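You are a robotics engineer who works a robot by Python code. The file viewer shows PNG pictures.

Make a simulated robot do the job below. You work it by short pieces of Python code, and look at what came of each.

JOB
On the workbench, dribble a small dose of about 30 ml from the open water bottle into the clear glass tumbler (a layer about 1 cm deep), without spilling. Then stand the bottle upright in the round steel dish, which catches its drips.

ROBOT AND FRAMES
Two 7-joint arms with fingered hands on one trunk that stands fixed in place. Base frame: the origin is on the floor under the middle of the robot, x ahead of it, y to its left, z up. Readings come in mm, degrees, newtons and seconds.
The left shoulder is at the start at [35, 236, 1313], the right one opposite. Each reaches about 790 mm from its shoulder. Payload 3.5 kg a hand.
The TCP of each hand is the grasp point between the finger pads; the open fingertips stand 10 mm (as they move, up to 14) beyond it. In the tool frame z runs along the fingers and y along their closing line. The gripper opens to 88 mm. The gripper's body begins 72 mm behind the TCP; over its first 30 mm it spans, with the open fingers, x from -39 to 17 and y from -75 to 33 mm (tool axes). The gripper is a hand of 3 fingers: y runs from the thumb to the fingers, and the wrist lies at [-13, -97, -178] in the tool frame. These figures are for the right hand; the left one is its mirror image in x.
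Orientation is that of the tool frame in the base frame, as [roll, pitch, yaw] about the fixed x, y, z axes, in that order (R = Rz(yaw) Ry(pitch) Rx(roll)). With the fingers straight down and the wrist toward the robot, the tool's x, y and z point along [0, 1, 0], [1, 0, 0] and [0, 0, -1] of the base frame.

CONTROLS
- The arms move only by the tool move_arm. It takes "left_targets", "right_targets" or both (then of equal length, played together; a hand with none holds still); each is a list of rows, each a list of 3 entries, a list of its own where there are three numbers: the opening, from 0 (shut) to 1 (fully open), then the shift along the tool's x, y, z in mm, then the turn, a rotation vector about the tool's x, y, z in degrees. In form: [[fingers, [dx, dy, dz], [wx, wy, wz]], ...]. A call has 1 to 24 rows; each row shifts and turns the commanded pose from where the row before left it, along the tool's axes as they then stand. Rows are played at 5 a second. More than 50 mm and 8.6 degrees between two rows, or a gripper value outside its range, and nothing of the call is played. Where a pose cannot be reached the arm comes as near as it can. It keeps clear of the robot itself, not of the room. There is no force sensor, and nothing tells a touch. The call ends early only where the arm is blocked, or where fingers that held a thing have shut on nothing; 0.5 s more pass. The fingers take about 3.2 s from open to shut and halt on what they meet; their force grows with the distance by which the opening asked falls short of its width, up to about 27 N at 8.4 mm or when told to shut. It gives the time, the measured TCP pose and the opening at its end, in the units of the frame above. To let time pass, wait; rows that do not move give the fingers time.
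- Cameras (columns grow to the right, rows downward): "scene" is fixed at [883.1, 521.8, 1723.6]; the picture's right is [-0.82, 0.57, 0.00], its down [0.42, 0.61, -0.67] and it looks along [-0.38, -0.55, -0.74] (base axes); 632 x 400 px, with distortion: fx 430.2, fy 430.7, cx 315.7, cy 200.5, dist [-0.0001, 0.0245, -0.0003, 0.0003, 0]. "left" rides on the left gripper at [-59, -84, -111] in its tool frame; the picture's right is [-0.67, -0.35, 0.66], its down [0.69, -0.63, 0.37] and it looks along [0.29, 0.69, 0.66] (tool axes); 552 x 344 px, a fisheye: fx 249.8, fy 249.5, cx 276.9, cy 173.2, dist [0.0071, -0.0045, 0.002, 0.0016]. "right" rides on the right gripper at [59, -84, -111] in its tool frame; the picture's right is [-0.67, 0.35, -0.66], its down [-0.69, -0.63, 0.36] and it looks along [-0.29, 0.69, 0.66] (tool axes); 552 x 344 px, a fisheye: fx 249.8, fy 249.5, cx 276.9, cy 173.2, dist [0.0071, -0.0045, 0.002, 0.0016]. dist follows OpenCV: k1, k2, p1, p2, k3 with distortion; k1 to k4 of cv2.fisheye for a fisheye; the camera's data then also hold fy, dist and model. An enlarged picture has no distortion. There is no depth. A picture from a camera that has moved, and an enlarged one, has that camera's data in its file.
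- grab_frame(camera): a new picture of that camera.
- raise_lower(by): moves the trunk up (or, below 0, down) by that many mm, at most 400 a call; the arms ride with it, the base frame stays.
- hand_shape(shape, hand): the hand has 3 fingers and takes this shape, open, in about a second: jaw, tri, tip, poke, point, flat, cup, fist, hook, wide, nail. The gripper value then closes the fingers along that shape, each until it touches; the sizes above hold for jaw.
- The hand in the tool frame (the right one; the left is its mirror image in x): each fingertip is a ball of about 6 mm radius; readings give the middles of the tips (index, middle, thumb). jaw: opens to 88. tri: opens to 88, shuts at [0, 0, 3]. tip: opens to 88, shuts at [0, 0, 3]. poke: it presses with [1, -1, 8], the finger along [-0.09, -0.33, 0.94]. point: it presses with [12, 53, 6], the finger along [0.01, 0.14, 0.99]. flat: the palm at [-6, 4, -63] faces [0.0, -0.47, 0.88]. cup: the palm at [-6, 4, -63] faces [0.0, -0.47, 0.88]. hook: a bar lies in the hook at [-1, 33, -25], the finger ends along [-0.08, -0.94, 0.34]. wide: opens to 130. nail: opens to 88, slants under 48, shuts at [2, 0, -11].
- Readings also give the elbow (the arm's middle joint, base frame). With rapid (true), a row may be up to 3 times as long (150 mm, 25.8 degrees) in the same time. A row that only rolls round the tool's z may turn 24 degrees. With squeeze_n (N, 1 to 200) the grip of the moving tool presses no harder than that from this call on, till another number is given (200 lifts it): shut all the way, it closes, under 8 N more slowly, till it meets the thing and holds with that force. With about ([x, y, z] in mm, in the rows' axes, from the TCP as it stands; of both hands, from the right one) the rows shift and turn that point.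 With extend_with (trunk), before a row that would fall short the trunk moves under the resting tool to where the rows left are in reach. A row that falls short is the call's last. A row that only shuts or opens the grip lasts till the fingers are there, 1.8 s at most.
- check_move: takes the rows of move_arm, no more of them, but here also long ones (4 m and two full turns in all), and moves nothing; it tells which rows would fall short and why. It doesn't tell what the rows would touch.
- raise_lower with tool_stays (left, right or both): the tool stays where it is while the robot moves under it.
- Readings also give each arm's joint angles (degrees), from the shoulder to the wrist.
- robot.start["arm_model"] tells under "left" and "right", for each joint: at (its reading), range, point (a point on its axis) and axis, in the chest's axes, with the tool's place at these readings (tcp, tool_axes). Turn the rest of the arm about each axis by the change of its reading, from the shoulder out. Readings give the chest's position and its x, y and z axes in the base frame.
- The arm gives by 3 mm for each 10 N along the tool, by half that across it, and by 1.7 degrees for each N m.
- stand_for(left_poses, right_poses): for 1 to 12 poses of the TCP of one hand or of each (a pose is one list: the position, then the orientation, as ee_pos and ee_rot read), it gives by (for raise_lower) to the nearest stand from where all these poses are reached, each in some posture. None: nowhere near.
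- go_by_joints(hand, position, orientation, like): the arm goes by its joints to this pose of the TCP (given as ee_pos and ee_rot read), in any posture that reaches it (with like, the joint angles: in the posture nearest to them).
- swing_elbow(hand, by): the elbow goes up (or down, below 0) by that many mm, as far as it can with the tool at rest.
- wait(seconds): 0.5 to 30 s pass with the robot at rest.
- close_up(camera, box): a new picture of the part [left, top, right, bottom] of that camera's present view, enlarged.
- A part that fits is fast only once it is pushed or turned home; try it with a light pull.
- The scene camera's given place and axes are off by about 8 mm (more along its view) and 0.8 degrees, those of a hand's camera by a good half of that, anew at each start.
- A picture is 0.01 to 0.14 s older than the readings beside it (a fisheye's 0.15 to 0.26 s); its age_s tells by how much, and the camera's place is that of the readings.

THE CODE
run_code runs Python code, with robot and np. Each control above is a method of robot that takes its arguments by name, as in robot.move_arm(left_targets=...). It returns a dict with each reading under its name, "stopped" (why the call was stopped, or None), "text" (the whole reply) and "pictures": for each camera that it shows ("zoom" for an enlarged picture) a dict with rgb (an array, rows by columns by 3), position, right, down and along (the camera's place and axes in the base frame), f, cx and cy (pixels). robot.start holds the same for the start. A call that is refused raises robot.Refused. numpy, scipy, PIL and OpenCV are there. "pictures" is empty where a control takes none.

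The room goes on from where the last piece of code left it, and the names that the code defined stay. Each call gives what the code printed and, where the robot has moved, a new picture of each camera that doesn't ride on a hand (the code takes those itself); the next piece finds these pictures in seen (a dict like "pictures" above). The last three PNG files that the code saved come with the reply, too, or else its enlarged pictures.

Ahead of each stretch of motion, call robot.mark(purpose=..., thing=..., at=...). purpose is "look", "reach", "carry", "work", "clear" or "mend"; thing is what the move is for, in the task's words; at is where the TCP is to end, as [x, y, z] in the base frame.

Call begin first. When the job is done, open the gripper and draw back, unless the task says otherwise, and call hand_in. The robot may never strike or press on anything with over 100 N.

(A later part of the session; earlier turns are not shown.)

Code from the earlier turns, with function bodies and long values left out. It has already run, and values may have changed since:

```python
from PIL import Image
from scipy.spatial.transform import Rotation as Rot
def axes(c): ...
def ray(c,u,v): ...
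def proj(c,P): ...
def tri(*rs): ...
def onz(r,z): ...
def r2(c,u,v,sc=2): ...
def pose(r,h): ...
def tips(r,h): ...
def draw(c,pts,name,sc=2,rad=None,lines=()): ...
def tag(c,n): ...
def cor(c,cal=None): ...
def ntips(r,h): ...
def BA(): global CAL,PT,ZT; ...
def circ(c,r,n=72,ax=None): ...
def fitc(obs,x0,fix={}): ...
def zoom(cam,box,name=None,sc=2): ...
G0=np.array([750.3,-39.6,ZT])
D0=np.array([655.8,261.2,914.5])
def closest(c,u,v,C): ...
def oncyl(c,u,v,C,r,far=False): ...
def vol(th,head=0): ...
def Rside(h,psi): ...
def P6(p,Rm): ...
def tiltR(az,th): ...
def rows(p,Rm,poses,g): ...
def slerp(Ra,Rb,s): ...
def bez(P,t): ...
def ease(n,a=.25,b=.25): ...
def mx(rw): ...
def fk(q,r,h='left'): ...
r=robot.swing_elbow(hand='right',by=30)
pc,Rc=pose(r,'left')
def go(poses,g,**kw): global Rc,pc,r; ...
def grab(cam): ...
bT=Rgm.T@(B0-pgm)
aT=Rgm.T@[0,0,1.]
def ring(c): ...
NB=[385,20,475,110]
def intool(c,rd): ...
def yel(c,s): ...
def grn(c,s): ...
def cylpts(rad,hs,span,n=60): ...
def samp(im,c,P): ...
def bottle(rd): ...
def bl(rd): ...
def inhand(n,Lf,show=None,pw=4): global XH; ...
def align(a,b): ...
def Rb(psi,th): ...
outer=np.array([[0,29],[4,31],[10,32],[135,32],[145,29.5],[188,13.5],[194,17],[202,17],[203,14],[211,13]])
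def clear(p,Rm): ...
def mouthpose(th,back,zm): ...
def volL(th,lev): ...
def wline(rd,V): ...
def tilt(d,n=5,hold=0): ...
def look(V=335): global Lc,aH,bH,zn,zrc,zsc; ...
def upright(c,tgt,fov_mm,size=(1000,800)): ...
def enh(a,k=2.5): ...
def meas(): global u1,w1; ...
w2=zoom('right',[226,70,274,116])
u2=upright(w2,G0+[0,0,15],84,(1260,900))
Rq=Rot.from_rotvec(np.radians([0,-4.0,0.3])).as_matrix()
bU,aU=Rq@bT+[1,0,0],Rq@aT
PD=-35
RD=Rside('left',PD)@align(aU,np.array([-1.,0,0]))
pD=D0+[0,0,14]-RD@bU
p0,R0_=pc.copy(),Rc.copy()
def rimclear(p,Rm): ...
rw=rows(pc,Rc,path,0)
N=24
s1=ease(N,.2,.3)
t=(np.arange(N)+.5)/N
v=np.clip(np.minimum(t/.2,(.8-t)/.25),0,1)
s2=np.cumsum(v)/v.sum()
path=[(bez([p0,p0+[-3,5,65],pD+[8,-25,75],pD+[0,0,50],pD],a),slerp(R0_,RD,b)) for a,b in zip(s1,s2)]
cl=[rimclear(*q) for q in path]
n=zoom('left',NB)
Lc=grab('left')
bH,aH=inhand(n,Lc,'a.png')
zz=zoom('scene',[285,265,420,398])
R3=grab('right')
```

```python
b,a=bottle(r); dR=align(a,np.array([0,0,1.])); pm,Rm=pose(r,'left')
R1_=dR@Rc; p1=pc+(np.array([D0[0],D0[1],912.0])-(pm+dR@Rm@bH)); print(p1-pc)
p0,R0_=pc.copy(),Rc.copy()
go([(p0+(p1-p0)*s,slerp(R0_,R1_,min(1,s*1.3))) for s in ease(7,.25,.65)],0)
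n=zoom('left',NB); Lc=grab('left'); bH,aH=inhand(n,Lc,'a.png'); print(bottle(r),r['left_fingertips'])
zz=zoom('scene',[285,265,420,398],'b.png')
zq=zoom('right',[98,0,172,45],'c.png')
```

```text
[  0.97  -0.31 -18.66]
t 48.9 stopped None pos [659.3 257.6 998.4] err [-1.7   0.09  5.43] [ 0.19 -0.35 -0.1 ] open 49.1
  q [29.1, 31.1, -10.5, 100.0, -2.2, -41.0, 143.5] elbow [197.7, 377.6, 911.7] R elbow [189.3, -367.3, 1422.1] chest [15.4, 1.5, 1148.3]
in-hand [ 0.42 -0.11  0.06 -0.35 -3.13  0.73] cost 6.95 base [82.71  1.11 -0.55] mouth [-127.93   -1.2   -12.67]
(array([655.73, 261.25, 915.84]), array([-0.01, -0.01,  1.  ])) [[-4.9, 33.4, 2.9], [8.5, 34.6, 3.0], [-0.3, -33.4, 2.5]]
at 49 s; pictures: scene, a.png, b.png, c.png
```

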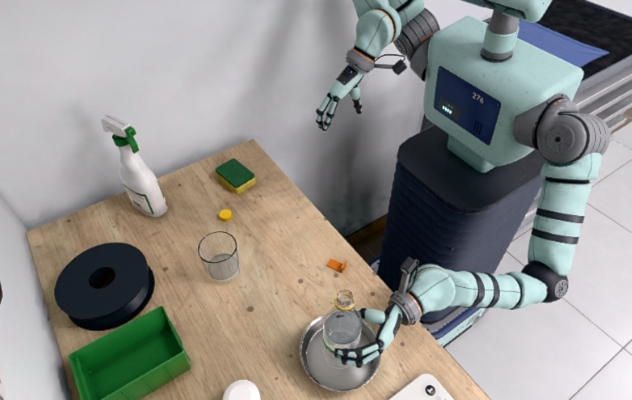

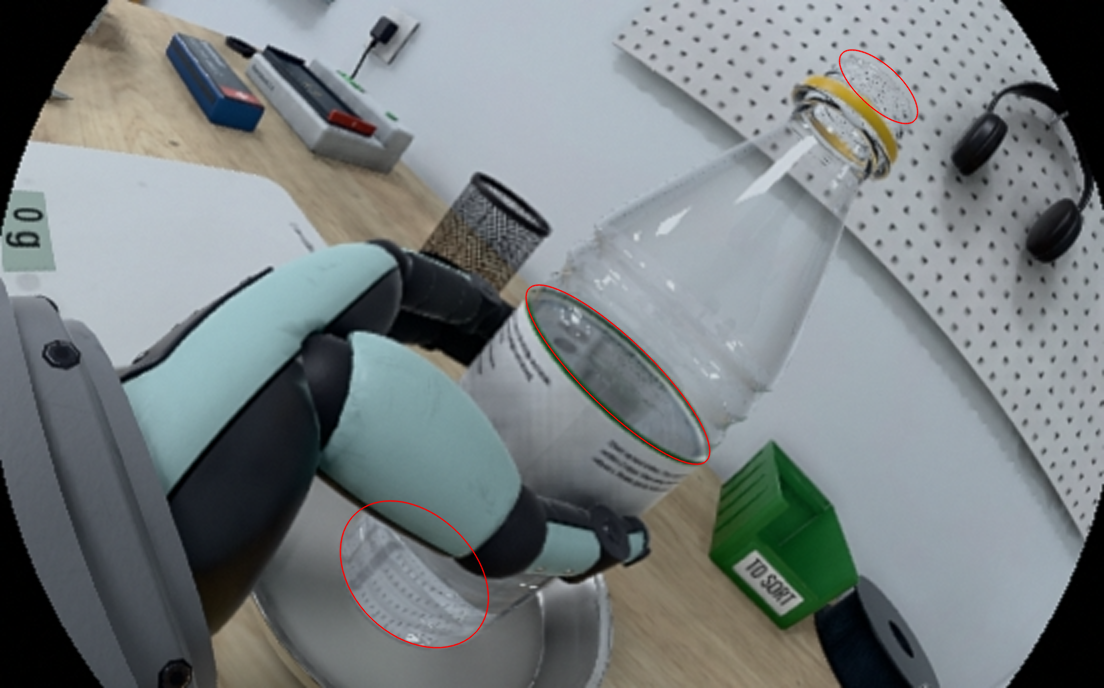

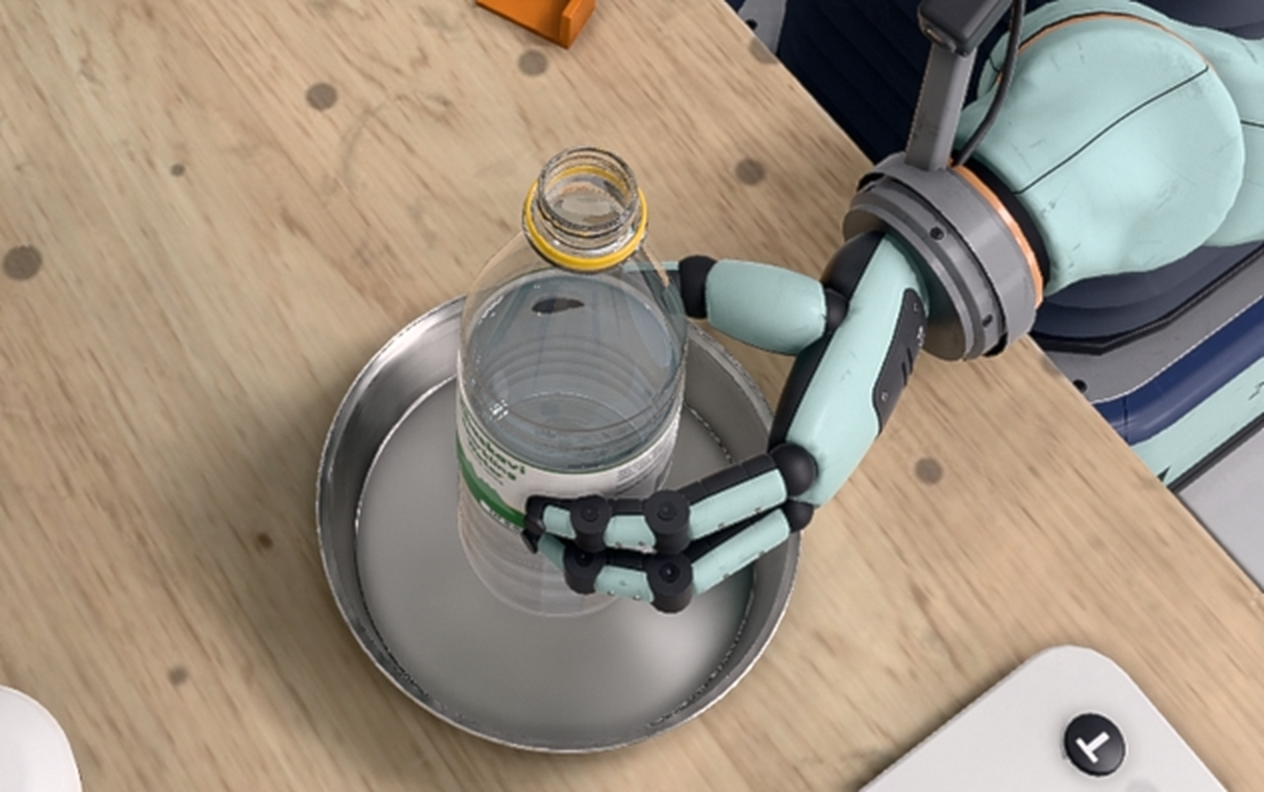

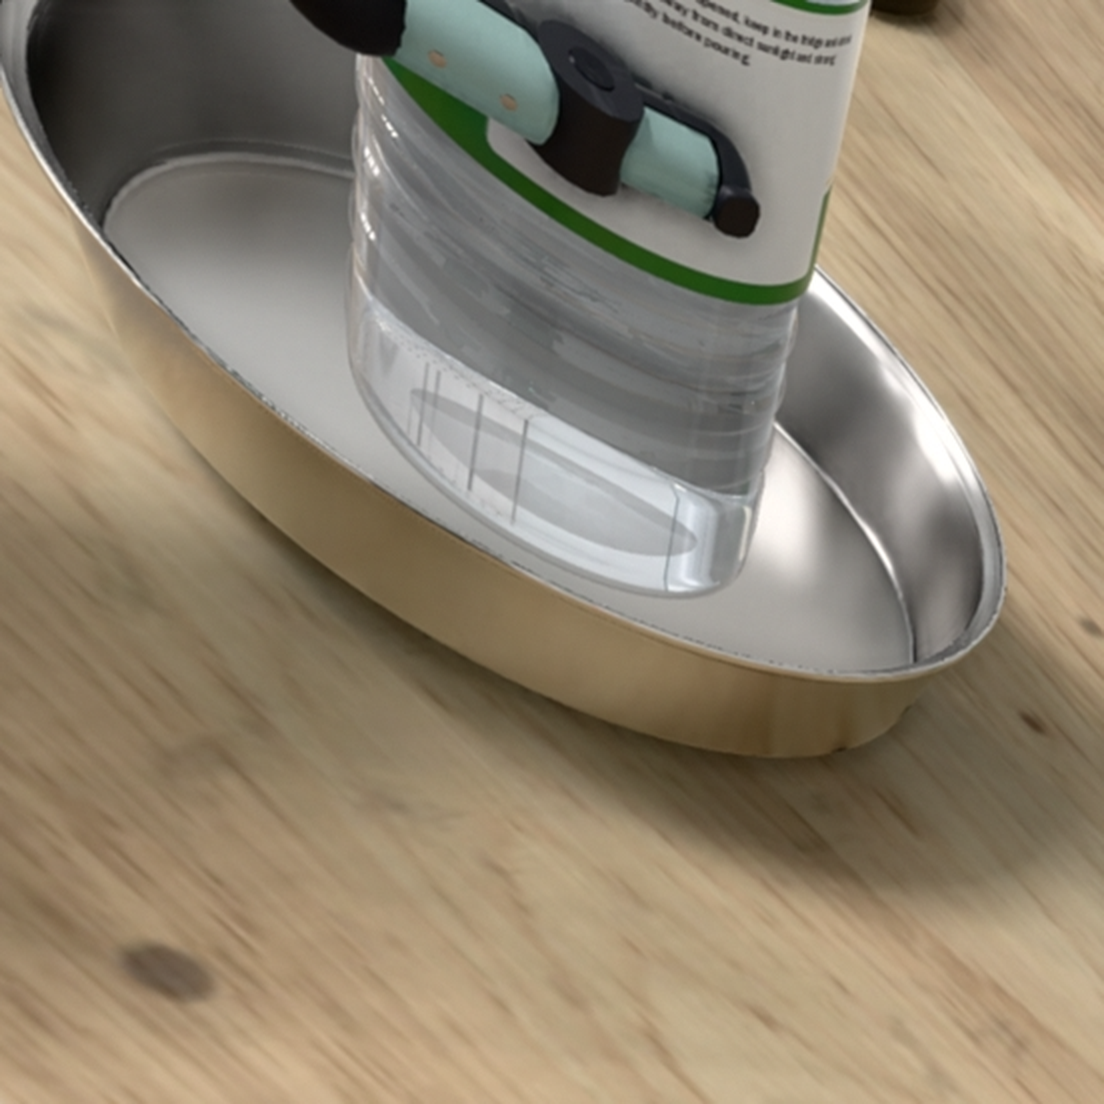

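```python
pW=pc-Rc[:,2]*125+[0,0,55]
robot.mark(purpose='clear',thing='water bottle standing in the steel dish',at=[float(v) for v in pW])
go([(pc,Rc)],1)
print(r['left_fingertips'])
n=zoom('left',NB); Lc=grab('left'); bH,aH=inhand(n,Lc,'a.png',pw=1); print(bottle(r))
zz=zoom('scene',[285,265,420,398],'b.png')
```

```text
t 50.6 stopped None pos [659.3 257.  995.4] err [-1.7  -0.51  2.43] [ 0.17 -0.1   0.01] open 81.8
  q [28.9, 31.1, -10.5, 99.9, -2.2, -40.9, 143.5] elbow [196.6, 375.6, 909.7] R elbow [189.3, -367.3, 1422.1] chest [15.1, 0.6, 1148.2]
[[-5.9, 49.3, 1.7], [8.9, 48.9, 3.6], [-0.2, -50.0, 0.6]]
in-hand [-3.28 -1.99  0.7   0.13 -3.61  0.62] cost 9.31 base [79.02 -0.9   0.78] mouth [-131.51   -2.76  -13.09]
(array([655.49, 258.1 , 916.47]), array([-0.01,  0.  ,  1.  ]))
at 51 s; pictures: scene, a.png, b.png
```

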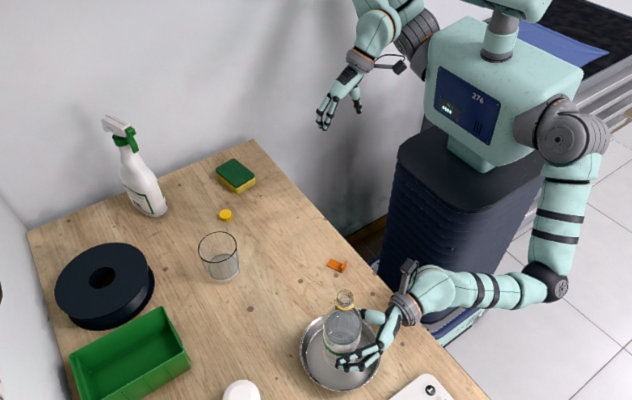

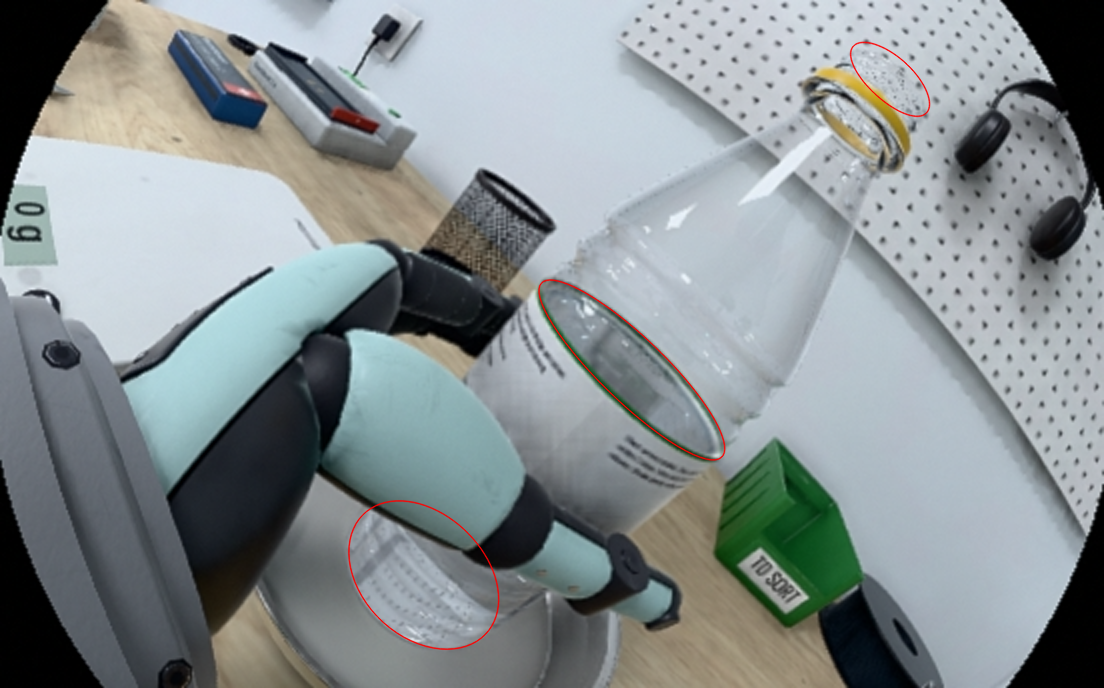

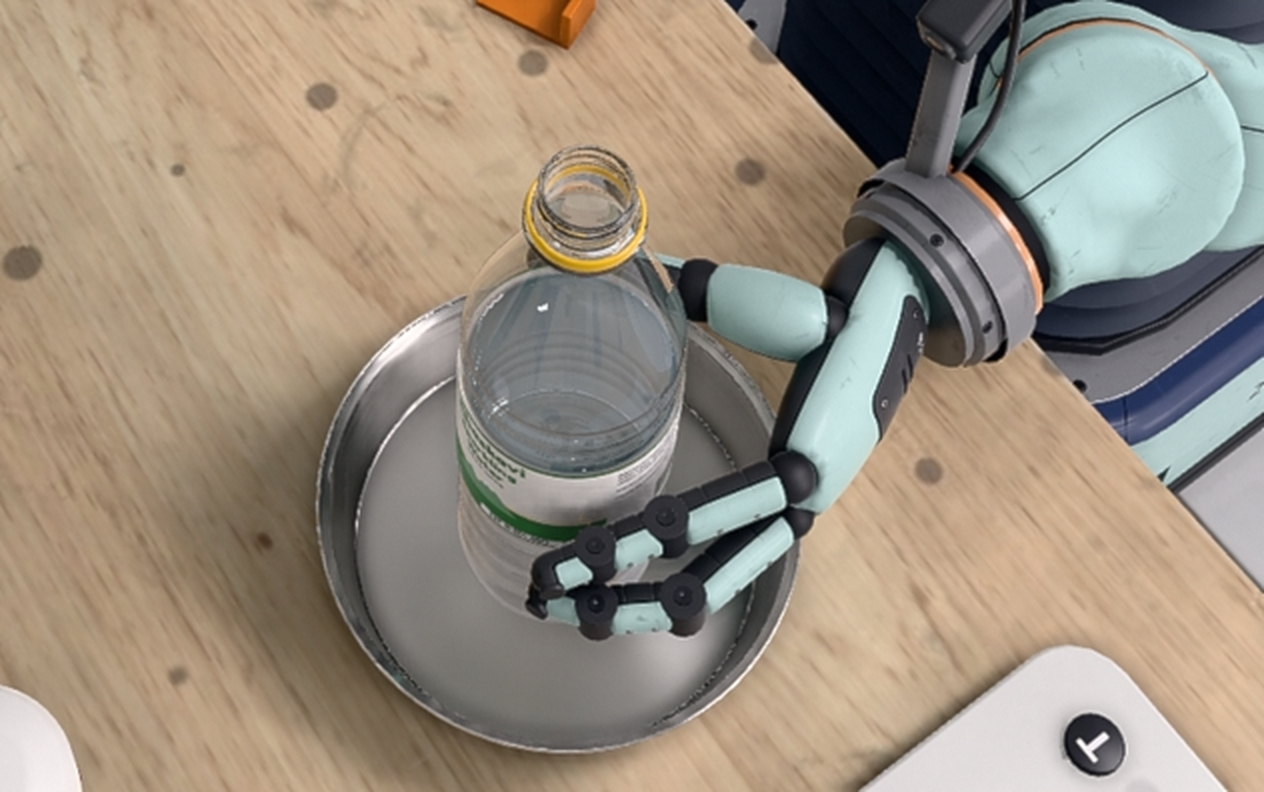

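```python
p0=pc.copy()
path=[(bez([p0,p0-Rc[:,2]*75,pW],s),Rc) for s in ease(9,.35,.35)]
t=robot.check_move(left_targets=rows(pc,Rc,path,1))['text']; print(t)
assert t.startswith('every row')
go(path,1)
zz=zoom('scene',[170,200,450,398],'a.png')
Lc=grab('left'); draw(cor(Lc),None,'b.png')
w2=zoom('right',[205,55,295,135]); u3=upright(w2,G0+[0,0,35],150,(1200,1100)); Image.fromarray(enh(u3['rgb'],1.5)).save('c.png')
print(proj(u3,[G0+[-33,0,10],G0+[-33.5,0,20]]))
```

```text
every row is in reach
left fingertips at the last pose, as now bent (base frame): [[587.0, 368.0, 1063.0], [587.0, 368.0, 1048.0], [529.0, 287.0, 1057.0]]
t 52.7 stopped None pos [ 557.5  329.3 1057.1] err [-1.3   0.16  1.99] [ 0.25 -0.03  0.01] open 81.8
  q [12.5, 49.0, 1.1, 123.3, 16.4, -48.9, 146.9] elbow [111.9, 462.4, 950.2] R elbow [190.3, -363.8, 1418.7] chest [15.3, -0.2, 1148.3]
[[592.69 870.63]
 [592.5  807.33]]
at 54 s; pictures: scene, a.png, b.png, c.png
```

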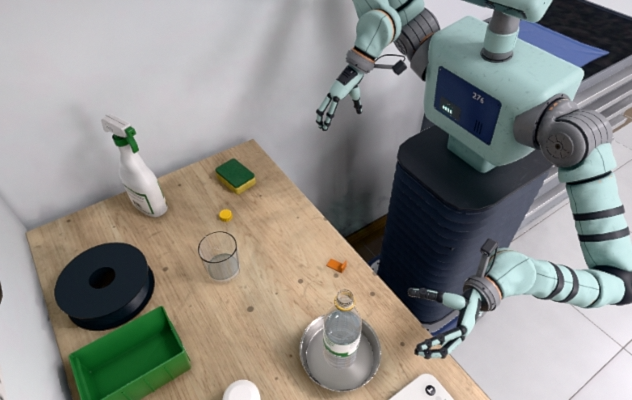

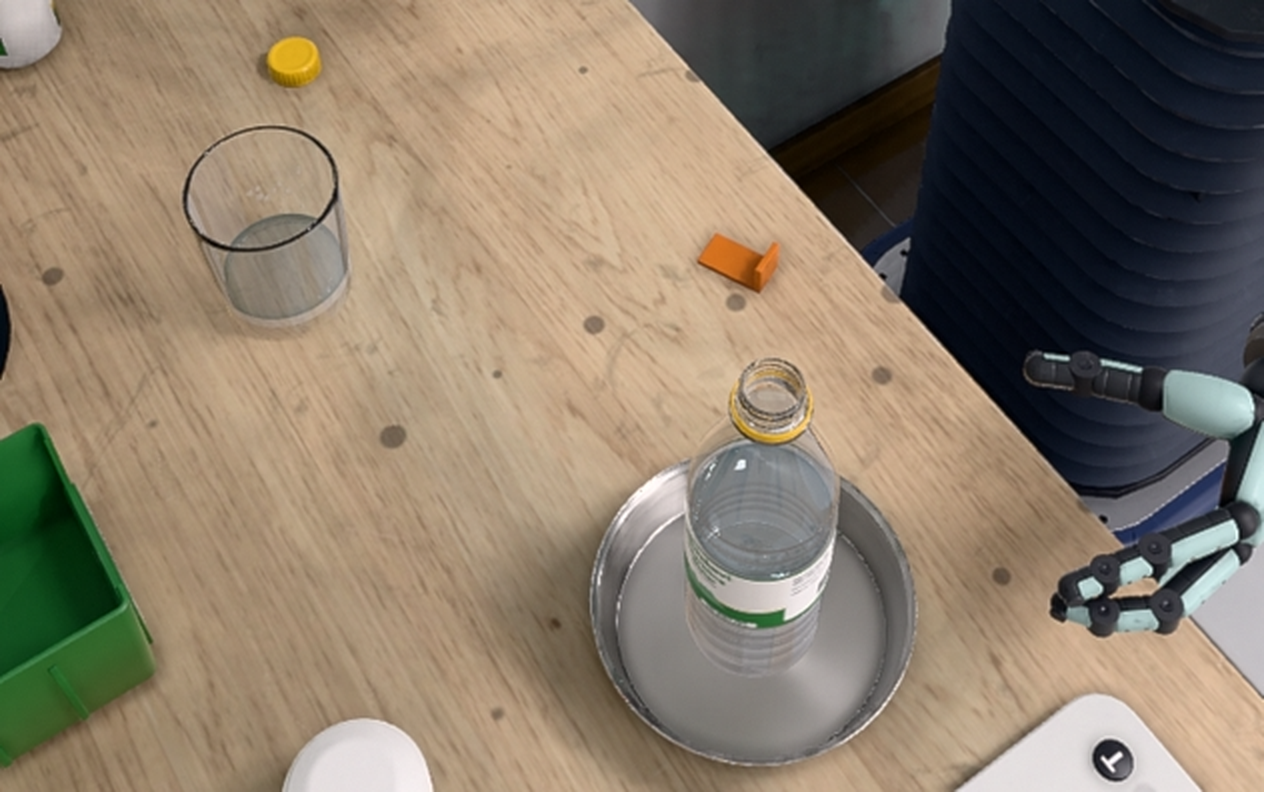

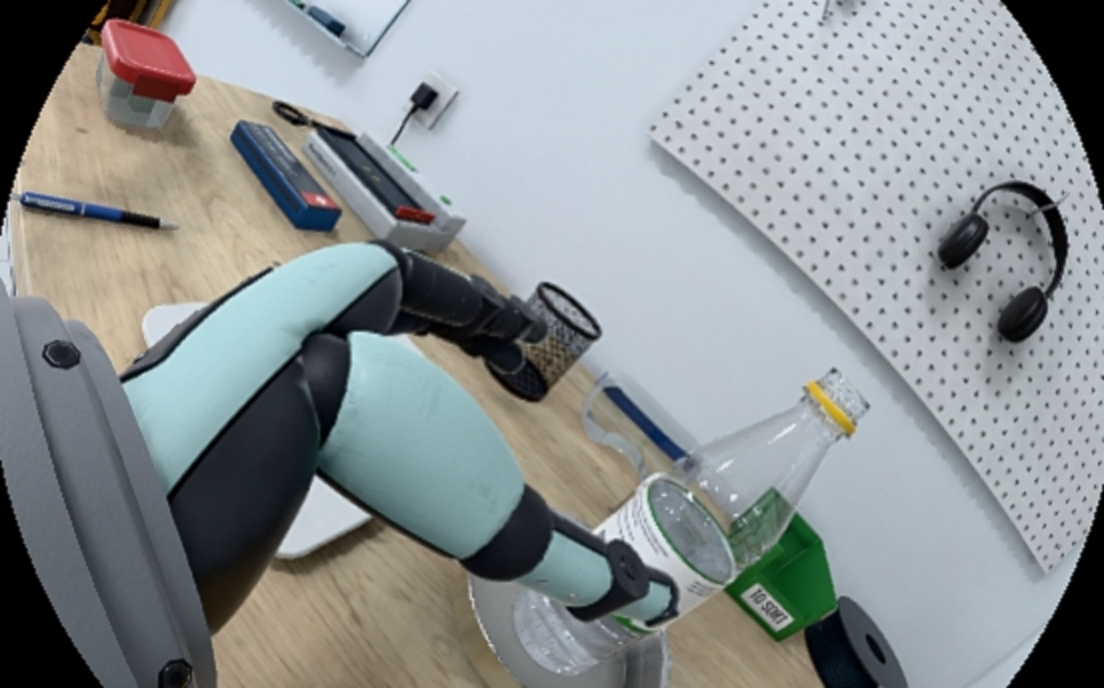

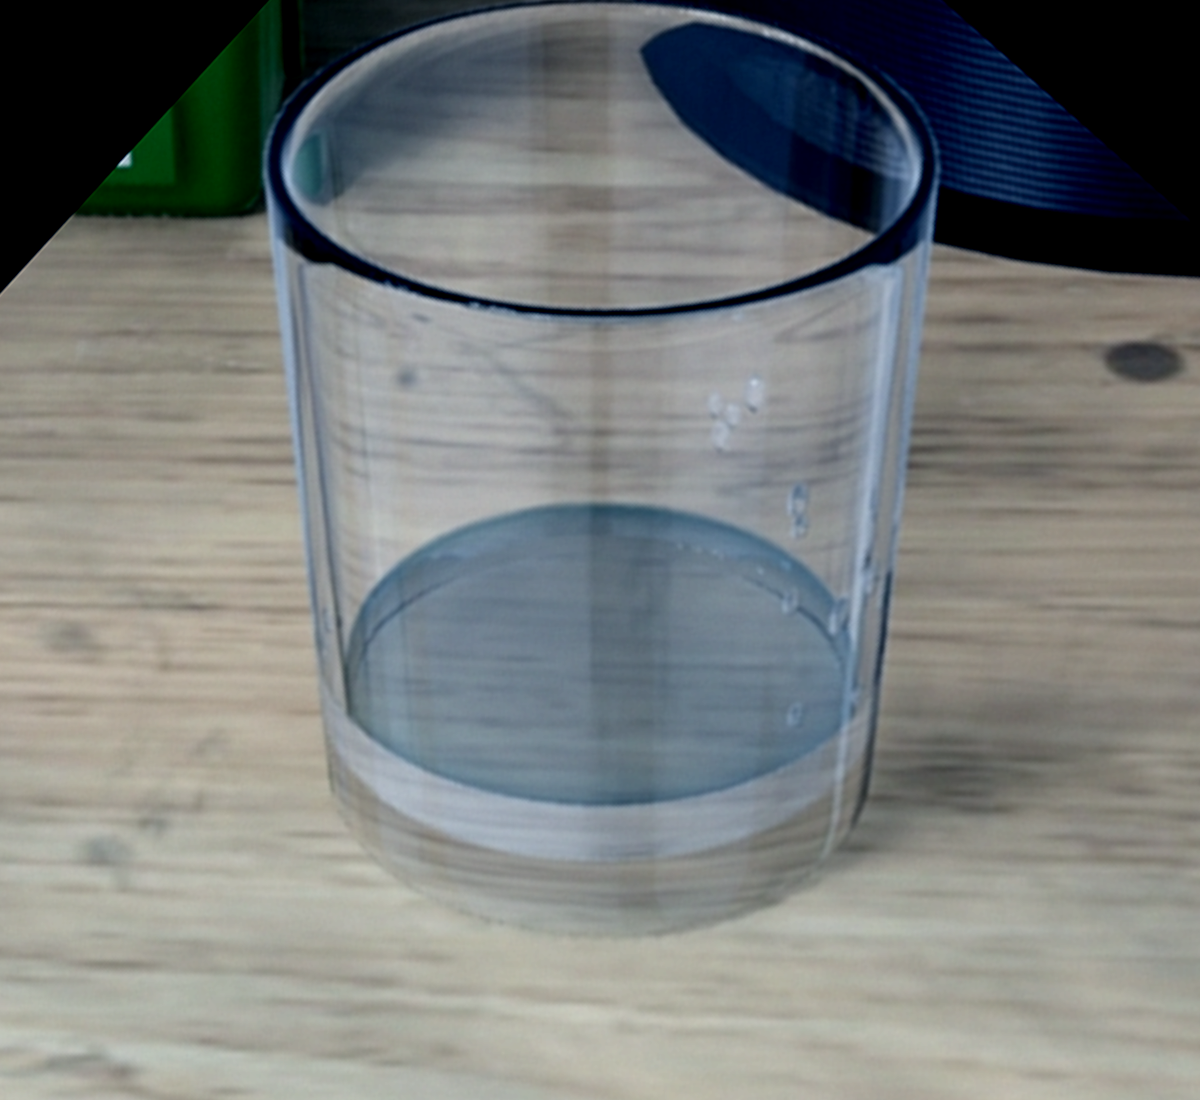

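Request:
hand_in()

```text
Handed in.
```

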